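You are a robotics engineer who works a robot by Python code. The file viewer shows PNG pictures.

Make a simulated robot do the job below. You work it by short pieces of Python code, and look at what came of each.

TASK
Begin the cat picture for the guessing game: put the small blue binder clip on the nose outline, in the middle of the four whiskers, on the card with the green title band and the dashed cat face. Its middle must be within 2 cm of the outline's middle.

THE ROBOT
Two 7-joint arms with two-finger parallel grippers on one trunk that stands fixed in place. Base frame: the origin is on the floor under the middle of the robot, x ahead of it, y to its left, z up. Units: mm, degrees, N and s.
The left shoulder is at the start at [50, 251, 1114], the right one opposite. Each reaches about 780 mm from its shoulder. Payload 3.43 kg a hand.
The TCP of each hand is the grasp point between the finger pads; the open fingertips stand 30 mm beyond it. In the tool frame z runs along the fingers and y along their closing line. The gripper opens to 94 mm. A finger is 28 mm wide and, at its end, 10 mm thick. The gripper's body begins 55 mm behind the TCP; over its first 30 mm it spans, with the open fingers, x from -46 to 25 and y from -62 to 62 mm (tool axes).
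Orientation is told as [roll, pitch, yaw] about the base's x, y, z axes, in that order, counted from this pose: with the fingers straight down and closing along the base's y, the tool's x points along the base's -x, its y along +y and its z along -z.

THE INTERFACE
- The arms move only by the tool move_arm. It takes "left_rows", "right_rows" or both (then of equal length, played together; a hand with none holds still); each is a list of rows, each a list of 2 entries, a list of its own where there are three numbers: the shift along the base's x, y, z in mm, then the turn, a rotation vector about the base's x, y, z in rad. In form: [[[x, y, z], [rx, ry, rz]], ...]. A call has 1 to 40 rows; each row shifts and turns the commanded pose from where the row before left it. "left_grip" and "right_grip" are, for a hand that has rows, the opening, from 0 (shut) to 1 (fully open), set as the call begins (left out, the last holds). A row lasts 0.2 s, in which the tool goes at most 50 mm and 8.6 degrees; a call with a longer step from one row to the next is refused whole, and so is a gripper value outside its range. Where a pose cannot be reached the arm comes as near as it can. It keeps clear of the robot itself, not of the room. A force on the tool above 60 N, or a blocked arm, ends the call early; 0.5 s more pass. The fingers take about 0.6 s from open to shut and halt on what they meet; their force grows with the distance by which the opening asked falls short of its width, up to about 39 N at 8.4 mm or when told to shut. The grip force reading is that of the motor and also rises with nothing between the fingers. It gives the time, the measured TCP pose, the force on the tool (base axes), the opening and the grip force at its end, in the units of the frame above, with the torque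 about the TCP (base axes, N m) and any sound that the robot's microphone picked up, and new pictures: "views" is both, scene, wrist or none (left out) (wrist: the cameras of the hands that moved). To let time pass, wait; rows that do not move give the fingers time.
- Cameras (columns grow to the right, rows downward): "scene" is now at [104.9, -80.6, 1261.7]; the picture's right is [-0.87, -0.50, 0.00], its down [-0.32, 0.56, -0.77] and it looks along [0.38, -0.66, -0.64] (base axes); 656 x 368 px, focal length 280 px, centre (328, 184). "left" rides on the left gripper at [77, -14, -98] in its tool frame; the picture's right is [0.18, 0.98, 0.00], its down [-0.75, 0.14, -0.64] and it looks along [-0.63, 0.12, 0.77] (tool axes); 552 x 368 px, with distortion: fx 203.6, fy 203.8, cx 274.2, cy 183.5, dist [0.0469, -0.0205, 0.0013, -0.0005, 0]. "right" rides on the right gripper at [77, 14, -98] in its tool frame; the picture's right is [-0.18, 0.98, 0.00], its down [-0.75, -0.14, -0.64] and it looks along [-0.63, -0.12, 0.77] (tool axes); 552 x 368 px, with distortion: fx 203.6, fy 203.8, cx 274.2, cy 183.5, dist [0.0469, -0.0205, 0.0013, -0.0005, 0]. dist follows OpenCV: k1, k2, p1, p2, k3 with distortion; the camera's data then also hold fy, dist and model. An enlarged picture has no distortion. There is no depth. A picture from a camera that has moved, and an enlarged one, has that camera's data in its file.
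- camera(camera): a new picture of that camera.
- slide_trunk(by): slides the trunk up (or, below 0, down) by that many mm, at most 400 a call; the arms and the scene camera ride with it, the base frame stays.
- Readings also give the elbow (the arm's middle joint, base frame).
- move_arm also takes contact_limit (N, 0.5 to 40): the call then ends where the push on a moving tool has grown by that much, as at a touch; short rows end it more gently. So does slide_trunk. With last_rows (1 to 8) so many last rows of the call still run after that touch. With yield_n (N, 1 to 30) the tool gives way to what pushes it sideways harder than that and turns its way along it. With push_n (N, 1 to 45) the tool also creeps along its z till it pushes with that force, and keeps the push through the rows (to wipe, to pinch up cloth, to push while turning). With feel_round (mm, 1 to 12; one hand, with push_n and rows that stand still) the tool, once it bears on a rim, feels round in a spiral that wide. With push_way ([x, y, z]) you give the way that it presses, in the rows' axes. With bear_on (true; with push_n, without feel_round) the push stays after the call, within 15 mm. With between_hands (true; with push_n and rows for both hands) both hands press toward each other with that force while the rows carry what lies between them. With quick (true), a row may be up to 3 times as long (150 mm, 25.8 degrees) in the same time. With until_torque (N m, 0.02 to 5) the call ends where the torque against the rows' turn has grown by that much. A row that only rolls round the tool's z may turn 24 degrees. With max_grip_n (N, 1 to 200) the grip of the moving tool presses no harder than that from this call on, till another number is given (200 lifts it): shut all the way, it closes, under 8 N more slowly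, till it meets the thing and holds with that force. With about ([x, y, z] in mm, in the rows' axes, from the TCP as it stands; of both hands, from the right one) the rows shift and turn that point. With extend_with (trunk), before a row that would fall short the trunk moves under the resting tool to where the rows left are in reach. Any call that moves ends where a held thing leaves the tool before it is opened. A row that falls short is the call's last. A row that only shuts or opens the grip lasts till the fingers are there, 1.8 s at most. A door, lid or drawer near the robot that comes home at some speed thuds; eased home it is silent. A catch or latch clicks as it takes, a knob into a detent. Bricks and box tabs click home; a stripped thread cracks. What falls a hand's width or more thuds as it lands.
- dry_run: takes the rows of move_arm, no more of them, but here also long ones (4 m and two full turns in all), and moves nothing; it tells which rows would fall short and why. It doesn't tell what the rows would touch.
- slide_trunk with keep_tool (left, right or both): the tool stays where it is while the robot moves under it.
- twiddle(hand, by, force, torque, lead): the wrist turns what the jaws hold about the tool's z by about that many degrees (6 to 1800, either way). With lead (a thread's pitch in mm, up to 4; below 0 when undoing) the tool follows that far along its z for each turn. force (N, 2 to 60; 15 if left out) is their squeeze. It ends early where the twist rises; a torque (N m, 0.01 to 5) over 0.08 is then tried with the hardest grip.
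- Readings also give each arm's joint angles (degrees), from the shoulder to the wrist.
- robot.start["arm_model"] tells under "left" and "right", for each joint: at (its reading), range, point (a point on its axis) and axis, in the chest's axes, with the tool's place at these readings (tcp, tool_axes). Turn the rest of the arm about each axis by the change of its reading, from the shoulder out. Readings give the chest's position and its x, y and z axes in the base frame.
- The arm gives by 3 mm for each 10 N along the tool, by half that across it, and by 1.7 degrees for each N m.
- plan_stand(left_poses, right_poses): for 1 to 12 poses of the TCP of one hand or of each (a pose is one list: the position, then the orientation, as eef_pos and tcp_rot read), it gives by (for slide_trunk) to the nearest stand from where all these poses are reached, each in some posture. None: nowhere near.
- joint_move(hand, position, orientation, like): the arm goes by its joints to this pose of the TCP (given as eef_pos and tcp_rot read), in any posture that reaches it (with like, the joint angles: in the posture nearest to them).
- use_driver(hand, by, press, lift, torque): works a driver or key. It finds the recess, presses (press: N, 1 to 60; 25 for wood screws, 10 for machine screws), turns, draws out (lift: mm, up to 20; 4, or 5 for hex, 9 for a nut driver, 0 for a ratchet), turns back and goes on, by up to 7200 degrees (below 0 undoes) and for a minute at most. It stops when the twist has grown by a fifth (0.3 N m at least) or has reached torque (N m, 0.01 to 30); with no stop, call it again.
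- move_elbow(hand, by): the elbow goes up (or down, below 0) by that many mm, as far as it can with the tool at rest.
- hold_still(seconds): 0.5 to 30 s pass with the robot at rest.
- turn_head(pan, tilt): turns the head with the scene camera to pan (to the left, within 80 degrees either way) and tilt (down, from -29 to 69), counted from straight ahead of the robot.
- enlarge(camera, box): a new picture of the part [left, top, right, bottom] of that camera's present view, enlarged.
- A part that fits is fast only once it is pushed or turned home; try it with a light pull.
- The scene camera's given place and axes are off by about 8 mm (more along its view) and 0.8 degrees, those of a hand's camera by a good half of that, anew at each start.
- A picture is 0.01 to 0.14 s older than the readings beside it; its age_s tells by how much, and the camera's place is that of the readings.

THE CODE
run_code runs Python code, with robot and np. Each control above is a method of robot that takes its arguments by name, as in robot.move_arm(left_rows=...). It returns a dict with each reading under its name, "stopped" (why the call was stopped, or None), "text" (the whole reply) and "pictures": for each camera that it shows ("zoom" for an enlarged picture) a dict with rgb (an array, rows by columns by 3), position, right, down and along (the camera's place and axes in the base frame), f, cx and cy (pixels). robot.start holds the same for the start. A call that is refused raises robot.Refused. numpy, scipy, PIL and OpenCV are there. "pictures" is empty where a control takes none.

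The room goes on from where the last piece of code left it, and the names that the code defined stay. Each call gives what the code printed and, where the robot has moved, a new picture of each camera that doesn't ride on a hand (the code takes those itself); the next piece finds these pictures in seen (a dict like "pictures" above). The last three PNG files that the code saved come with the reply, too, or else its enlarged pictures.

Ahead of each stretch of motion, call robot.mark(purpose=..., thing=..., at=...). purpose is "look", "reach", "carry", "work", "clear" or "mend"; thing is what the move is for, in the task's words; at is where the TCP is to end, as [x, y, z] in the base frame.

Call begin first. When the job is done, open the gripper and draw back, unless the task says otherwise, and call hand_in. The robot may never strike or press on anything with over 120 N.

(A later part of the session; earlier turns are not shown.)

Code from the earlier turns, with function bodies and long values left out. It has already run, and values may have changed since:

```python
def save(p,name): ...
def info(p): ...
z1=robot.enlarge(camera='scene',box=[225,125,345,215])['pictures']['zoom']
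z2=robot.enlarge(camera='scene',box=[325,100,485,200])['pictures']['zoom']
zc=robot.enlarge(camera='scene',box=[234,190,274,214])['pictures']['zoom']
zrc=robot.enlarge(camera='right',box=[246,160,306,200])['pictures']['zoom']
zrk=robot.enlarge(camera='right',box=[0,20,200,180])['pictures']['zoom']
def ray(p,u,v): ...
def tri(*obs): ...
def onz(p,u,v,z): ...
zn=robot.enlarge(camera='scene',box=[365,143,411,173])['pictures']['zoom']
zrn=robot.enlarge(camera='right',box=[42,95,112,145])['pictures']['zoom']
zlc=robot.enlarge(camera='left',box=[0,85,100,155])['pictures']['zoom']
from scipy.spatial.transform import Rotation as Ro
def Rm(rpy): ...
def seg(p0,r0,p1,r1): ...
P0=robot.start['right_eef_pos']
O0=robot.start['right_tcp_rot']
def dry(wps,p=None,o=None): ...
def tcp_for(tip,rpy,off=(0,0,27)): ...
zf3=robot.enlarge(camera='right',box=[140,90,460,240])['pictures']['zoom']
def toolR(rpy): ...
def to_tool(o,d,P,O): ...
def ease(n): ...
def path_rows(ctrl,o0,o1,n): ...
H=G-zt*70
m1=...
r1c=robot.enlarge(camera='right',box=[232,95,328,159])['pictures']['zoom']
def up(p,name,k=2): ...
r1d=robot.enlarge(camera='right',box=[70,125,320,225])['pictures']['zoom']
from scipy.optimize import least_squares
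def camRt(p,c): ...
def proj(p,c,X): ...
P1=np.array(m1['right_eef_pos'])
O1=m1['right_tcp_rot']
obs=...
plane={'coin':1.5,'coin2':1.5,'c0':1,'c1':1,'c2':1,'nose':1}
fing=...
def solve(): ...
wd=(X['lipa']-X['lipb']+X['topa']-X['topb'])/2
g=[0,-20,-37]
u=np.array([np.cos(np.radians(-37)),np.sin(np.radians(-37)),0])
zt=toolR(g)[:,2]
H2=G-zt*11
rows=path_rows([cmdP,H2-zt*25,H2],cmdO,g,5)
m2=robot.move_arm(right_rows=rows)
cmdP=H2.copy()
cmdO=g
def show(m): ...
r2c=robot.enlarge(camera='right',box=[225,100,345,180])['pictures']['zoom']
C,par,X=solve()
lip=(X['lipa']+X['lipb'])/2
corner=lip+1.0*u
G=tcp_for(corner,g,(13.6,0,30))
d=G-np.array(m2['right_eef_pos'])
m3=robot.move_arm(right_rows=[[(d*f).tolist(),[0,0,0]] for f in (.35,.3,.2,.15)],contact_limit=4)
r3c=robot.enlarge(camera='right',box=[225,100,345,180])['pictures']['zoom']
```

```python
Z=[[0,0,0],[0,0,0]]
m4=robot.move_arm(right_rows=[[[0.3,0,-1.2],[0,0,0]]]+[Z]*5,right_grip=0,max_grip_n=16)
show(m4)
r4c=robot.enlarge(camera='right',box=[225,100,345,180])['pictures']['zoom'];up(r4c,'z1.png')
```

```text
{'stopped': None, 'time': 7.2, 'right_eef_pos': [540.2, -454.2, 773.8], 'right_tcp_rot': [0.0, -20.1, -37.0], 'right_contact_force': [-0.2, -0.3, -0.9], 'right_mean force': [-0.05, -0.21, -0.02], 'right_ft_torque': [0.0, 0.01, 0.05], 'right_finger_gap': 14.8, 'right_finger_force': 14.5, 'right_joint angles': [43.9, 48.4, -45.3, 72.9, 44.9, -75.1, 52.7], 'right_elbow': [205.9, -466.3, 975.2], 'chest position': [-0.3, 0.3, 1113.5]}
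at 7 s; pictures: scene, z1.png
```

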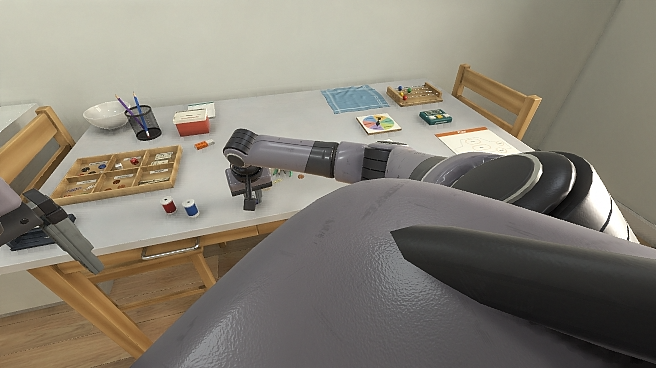

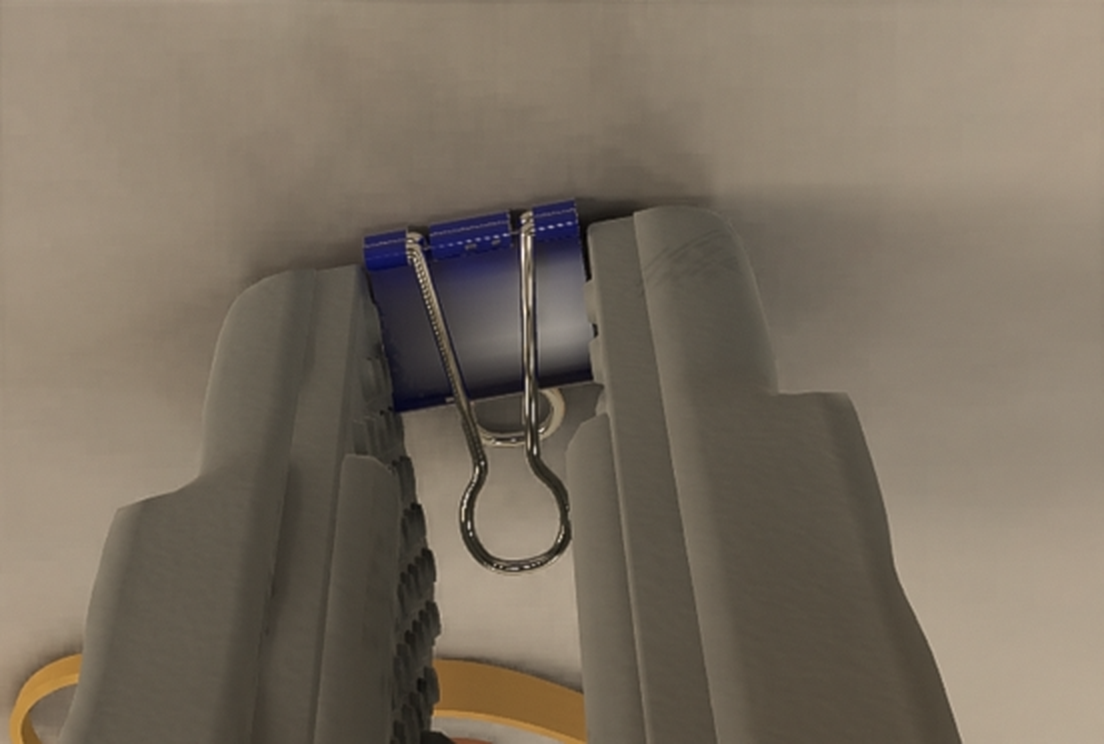

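```python
P4=np.array(m4['right_eef_pos']);O4=m4['right_tcp_rot']
mid=lip+10*u;mid[2]=par[0]
off=toolR(O4).T@(mid-P4);off[1]=0;print('clip foot in tool',off)
ok=False
for yw in (-30,-33,-37,-42):
    pl=[0,-20,yw];Q=tcp_for(X['nose'],pl,off);Qh=Q+[0,0,22]
    rows=path_rows([P4,P4+[0,0,105],Qh+[0,0,80],Qh],g,pl,20)
    t=robot.dry_run(right_rows=rows+[[[2,-4,-24],[0,0,0]]])['text'];print(yw,Q,t)
    if 'every row' in t: ok=True;break
print(max(np.linalg.norm(r[0]) for r in rows))
if ok:
    robot.mark(purpose='carry',thing='small blue binder clip',at=Q.tolist())
    m5=robot.move_arm(right_rows=rows);show(m5)
    r5=robot.camera(camera='right')['pictures']['right'];save(r5,'z2.png')
    r5c=robot.enlarge(camera='right',box=[225,90,345,170])['pictures']['zoom'];up(r5c,'z1.png')
    print('nose predicted',2*proj(r5c,C[1],X['nose']))
```

```text
clip foot in tool [ 5.54777698  0.         33.51759887]
-30 [ 329.1854248 -806.0924647  774.8169353] right hand would fall short: row 21 (row 21: the arm is stretched; short by 15.0 mm and 0.0 degrees; the last pose is in reach with the trunk moved by -50.0 mm; with extend_with the robot looks for a place from which the rows are in reach)
-33 [ 329.35640589 -805.81344891  774.8169353 ] right hand would fall short: row 21 (row 21: the arm is stretched; short by 9.0 mm and 0.0 degrees; the last pose is in reach with the trunk moved by -50.0 mm; with extend_with the robot looks for a place from which the rows are in reach)
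-37 [ 329.60664458 -805.45607103  774.8169353 ] right hand would fall short: row 21 (row 21: the arm is stretched; short by 3.0 mm and 0.0 degrees; the last pose is in reach with the trunk moved by -50.0 mm; with extend_with the robot looks for a place from which the rows are in reach)
-42 [ 329.95348848 -805.03531572  774.8169353 ] every row is in reach
45.60106562766372
{'stopped': None, 'time': 11.5, 'right_eef_pos': [329.5, -803.9, 795.8], 'right_tcp_rot': [0.2, -20.0, -42.0], 'right_contact_force': [-0.3, 0.4, -0.3], 'right_ft_torque': [-0.02, -0.03, 0.01], 'right_finger_gap': 14.4, 'right_finger_force': 14.8, 'right_joint angles': [33.1, 72.5, -33.7, 28.9, 85.8, -57.9, -10.1], 'right_elbow': [118.9, -528.7, 1037.5], 'chest position': [-0.3, 0.3, 1113.8]}
nose predicted [472.21033567 213.10969506]
at 11 s; pictures: scene, z2.png, z1.png
```

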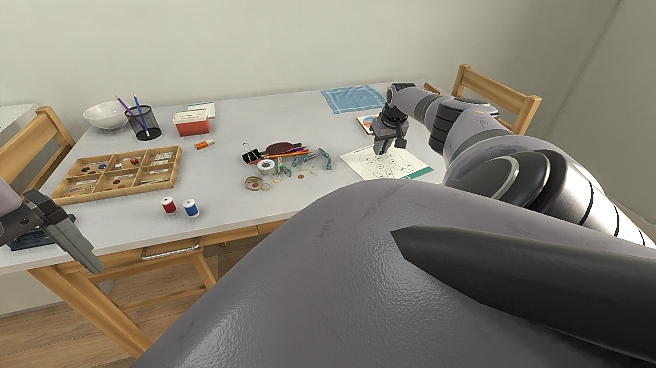

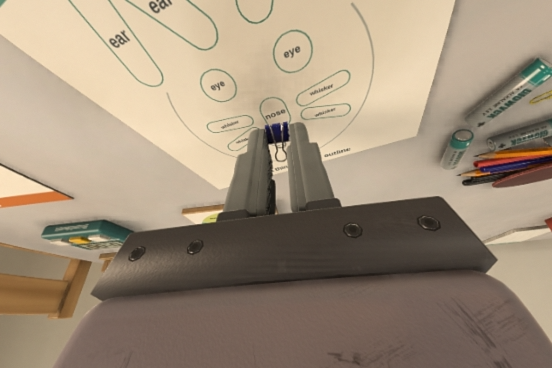

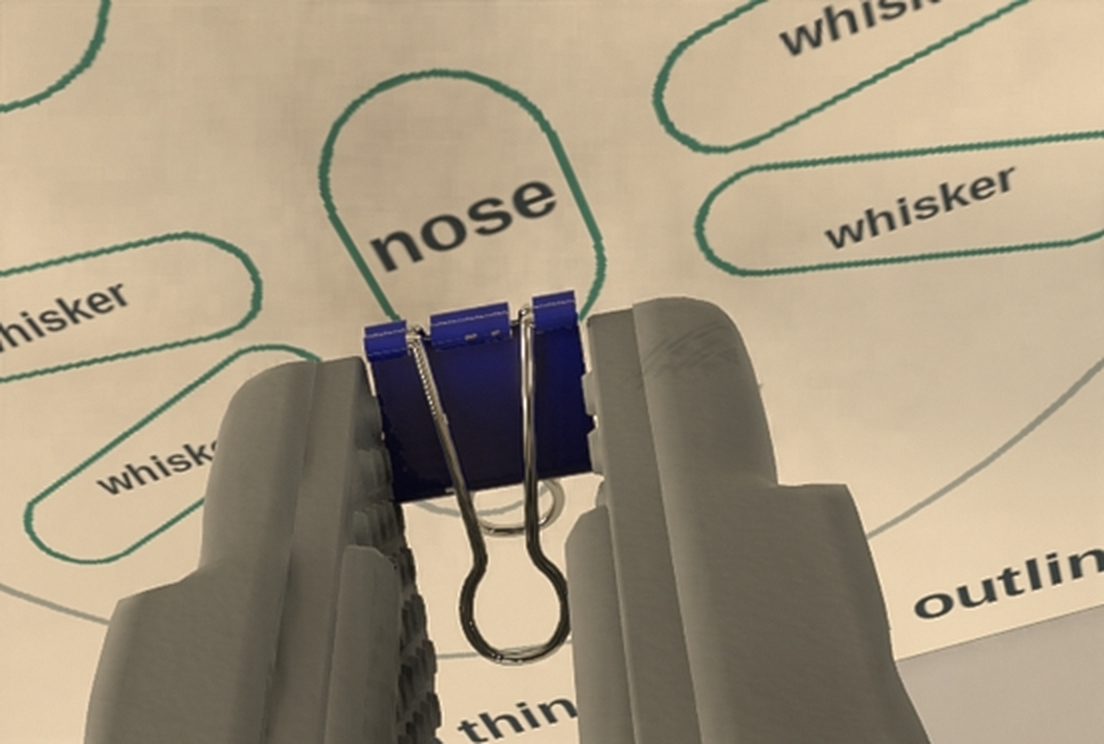

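```python
d=Q+[0,0,0.2]-np.array(m5['right_eef_pos']);print(d)
m6=robot.move_arm(right_rows=[[(d*f).tolist(),[0,0,0]] for f in (.22,.22,.2,.16,.11,.06,.03)],contact_limit=3)
show(m6)
r6c=robot.enlarge(camera='right',box=[225,90,345,170])['pictures']['zoom'];up(r6c,'z1.png')
s6=robot.enlarge(camera='scene',box=[358,135,418,175])['pictures']['zoom'];save(s6,'z2.png')
```

```text
[  0.45348848  -1.13531572 -20.7830647 ]
{'stopped': None, 'time': 13.1, 'right_eef_pos': [333.3, -804.9, 776.8], 'right_tcp_rot': [0.1, -20.0, -41.8], 'right_contact_force': [-0.3, -0.1, 0.2], 'right_ft_torque': [0.04, 0.03, 0.0], 'right_finger_gap': 14.4, 'right_finger_force': 14.1, 'right_joint angles': [39.2, 67.4, -34.1, 19.3, 82.9, -56.7, -16.0], 'right_elbow': [139.8, -521.0, 1029.0], 'chest position': [-0.2, 0.3, 1113.9]}
at 13 s; pictures: scene, z1.png, z2.png
```

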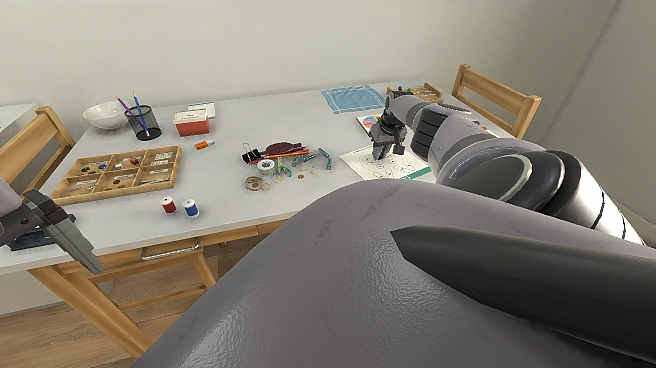

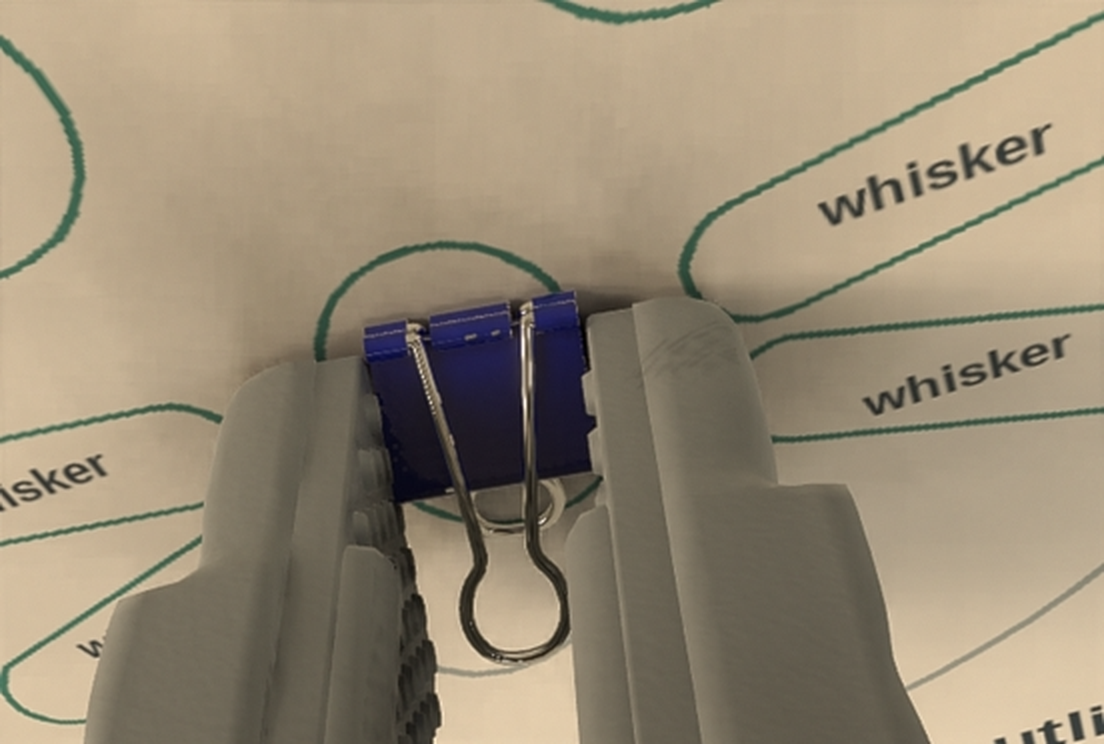

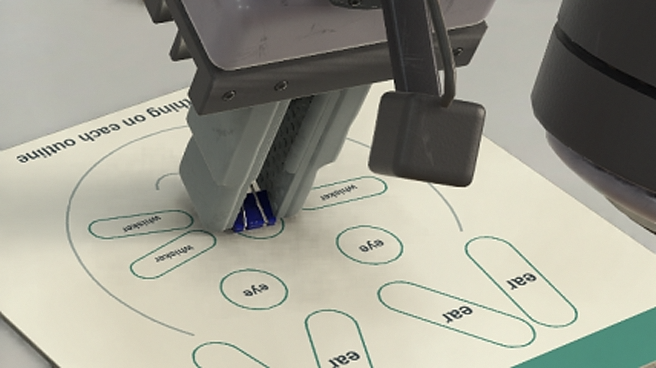

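```python
m7=robot.move_arm(right_rows=[[[-0.8,0,-1.0],[0,0,0]],[[-0.4,0,-0.6],[0,0,0]]],contact_limit=3)
show(m7)
r7c=robot.enlarge(camera='right',box=[225,90,345,170])['pictures']['zoom'];up(r7c,'z1.png')
```

```text
{'stopped': "stopped in row 2 (right hand): the force on the tool changed by as much as was asked; the commanded pose now lies on the row's line, as far along as the tool got", 'time': 14.2, 'right_eef_pos': [330.3, -805.5, 775.8], 'right_tcp_rot': [0.0, -20.0, -41.8], 'right_contact_force': [-0.8, 0.1, 0.0], 'right_ft_torque': [0.0, 0.02, -0.02], 'right_finger_gap': 14.4, 'right_finger_force': 14.3, 'right_joint angles': [37.9, 67.9, -33.8, 20.5, 83.4, -56.6, -15.3], 'right_elbow': [138.0, -524.7, 1028.2], 'chest position': [-0.3, 0.3, 1113.8]}
at 14 s; pictures: scene, z1.png
```

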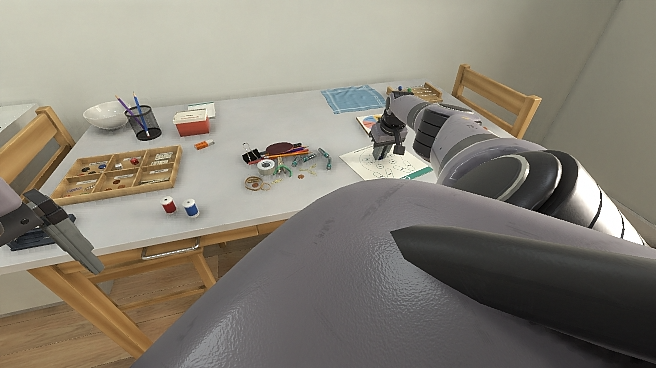

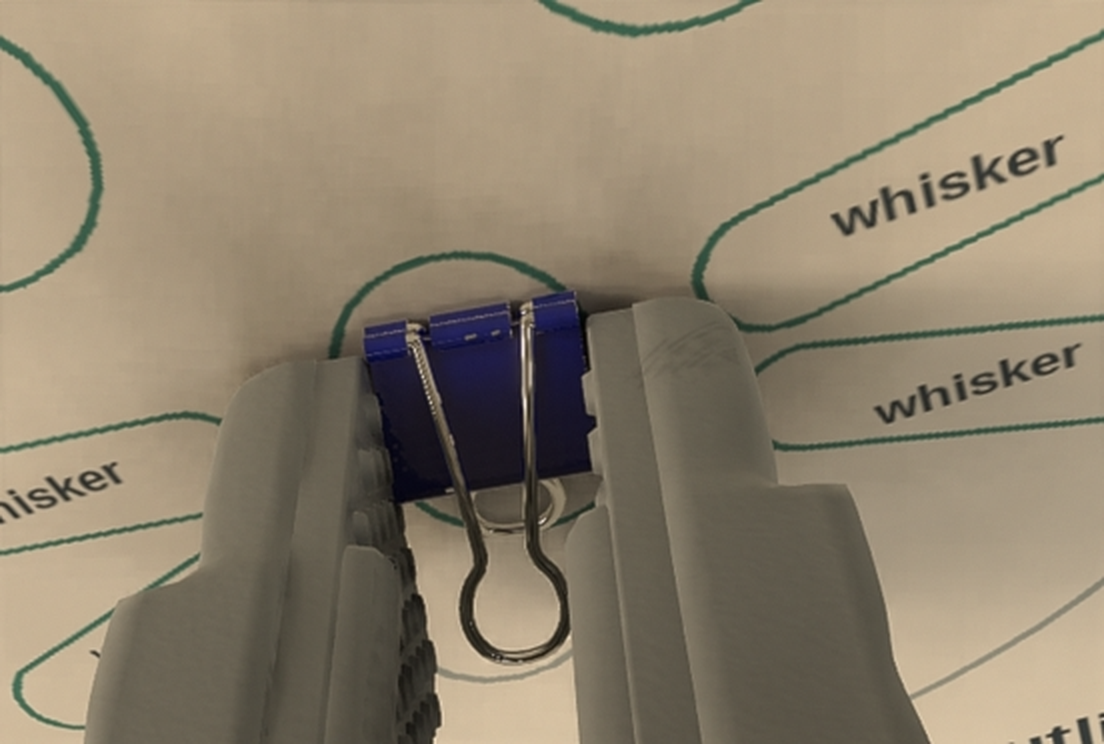

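```python
P7=np.array(m7['right_eef_pos']);zt=toolR(pl)[:,2]
E=P7+[-25,60,140]
rows=[Z]*3+path_rows([P7,P7-zt*70,E],pl,pl,8)
t=robot.dry_run(right_rows=rows)['text'];print(t)
if 'every row' in t:
    robot.mark(purpose='clear',thing='small blue binder clip',at=E.tolist())
    m8=robot.move_arm(right_rows=rows,right_grip=0.55,max_grip_n=200);show(m8);print(m8['text'][-300:])
    r8=robot.camera(camera='right')['pictures']['right'];save(r8,'z3.png')
    r8c=robot.enlarge(camera='right',box=[205,65,310,135])['pictures']['zoom'];up(r8c,'z1.png')
    s8=robot.enlarge(camera='scene',box=[358,140,418,180])['pictures']['zoom'];save(s8,'z2.png')
    print('nose',2*proj(r8c,C[1],X['nose']),proj(s8,C[0],X['nose']))
```

```text
every row is in reach
{'stopped': None, 'time': 17.0, 'right_eef_pos': [305.3, -746.8, 916.2], 'right_tcp_rot': [0.0, -20.0, -41.9], 'right_contact_force': [-0.3, 0.1, 0.5], 'right_ft_torque': [-0.01, 0.02, -0.03], 'right_finger_gap': 51.6, 'right_finger_force': 0.1, 'right_joint angles': [9.2, 110.4, -45.8, 72.2, 120.0, -45.2, 8.4], 'right_elbow': [48.1, -534.6, 1203.2], 'chest position': [-0.3, 0.3, 1113.8]}
2.2, 120.0, -45.2, 8.4]
right_elbow: [48.1, -534.6, 1203.2]
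right joints allow a turn about the tool's z of: [180.0, -180.0]
trunk travel left (down, up): [-330.0, 102.0]
chest position: [-0.3, 0.3, 1113.8]
chest axes: [[1.0, 0.0, 0.0], [0.0, 1.0, 0.0], [0.0, 0.0, 1.0]]
head pan, tilt: [-60.1, 40.0]
nose [553.83199135 230.37025167] [247.90059939 169.3197019 ]
at 17 s; pictures: scene, z3.png, z1.png, z2.png
```

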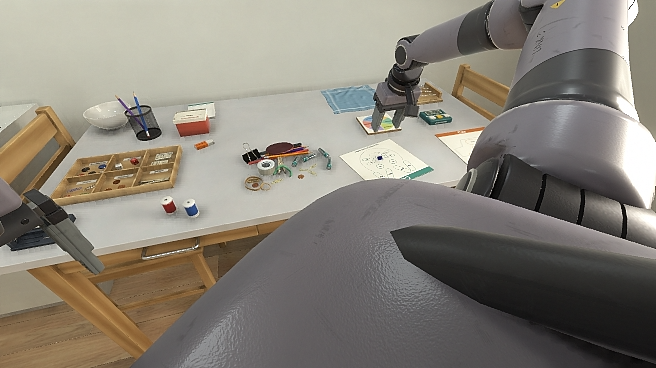

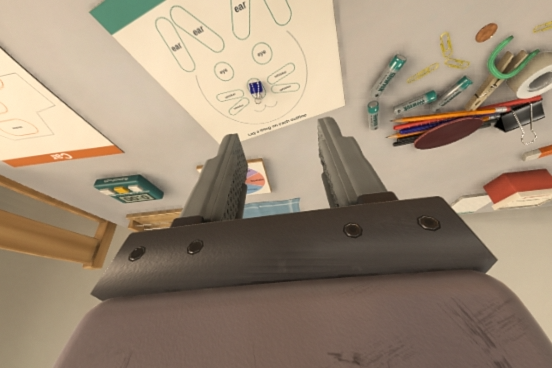

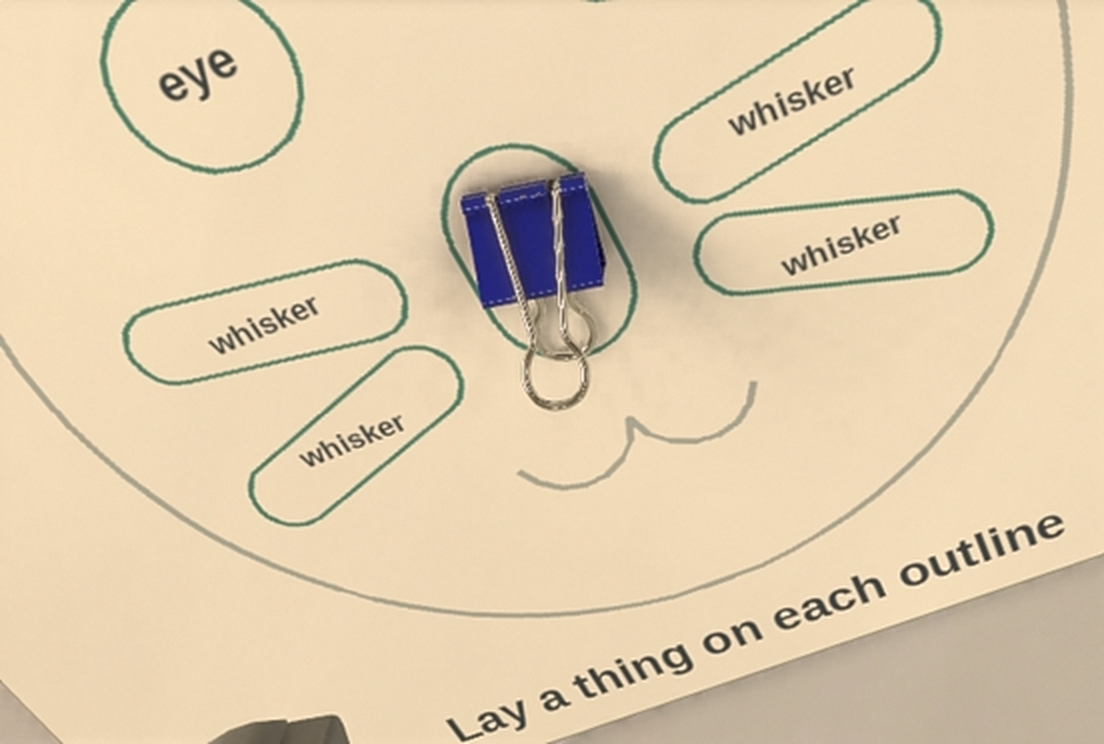

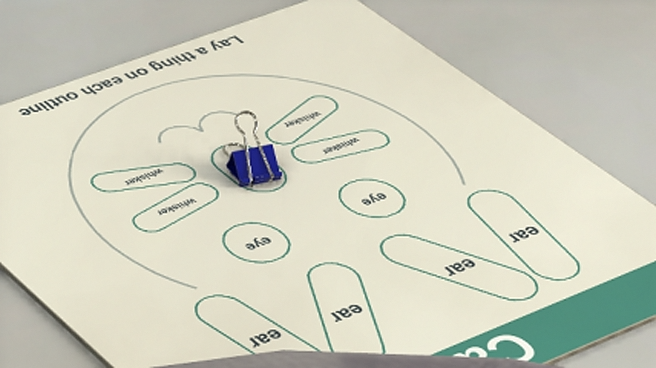

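Request:
hand_in()

```text
Handed in.
```

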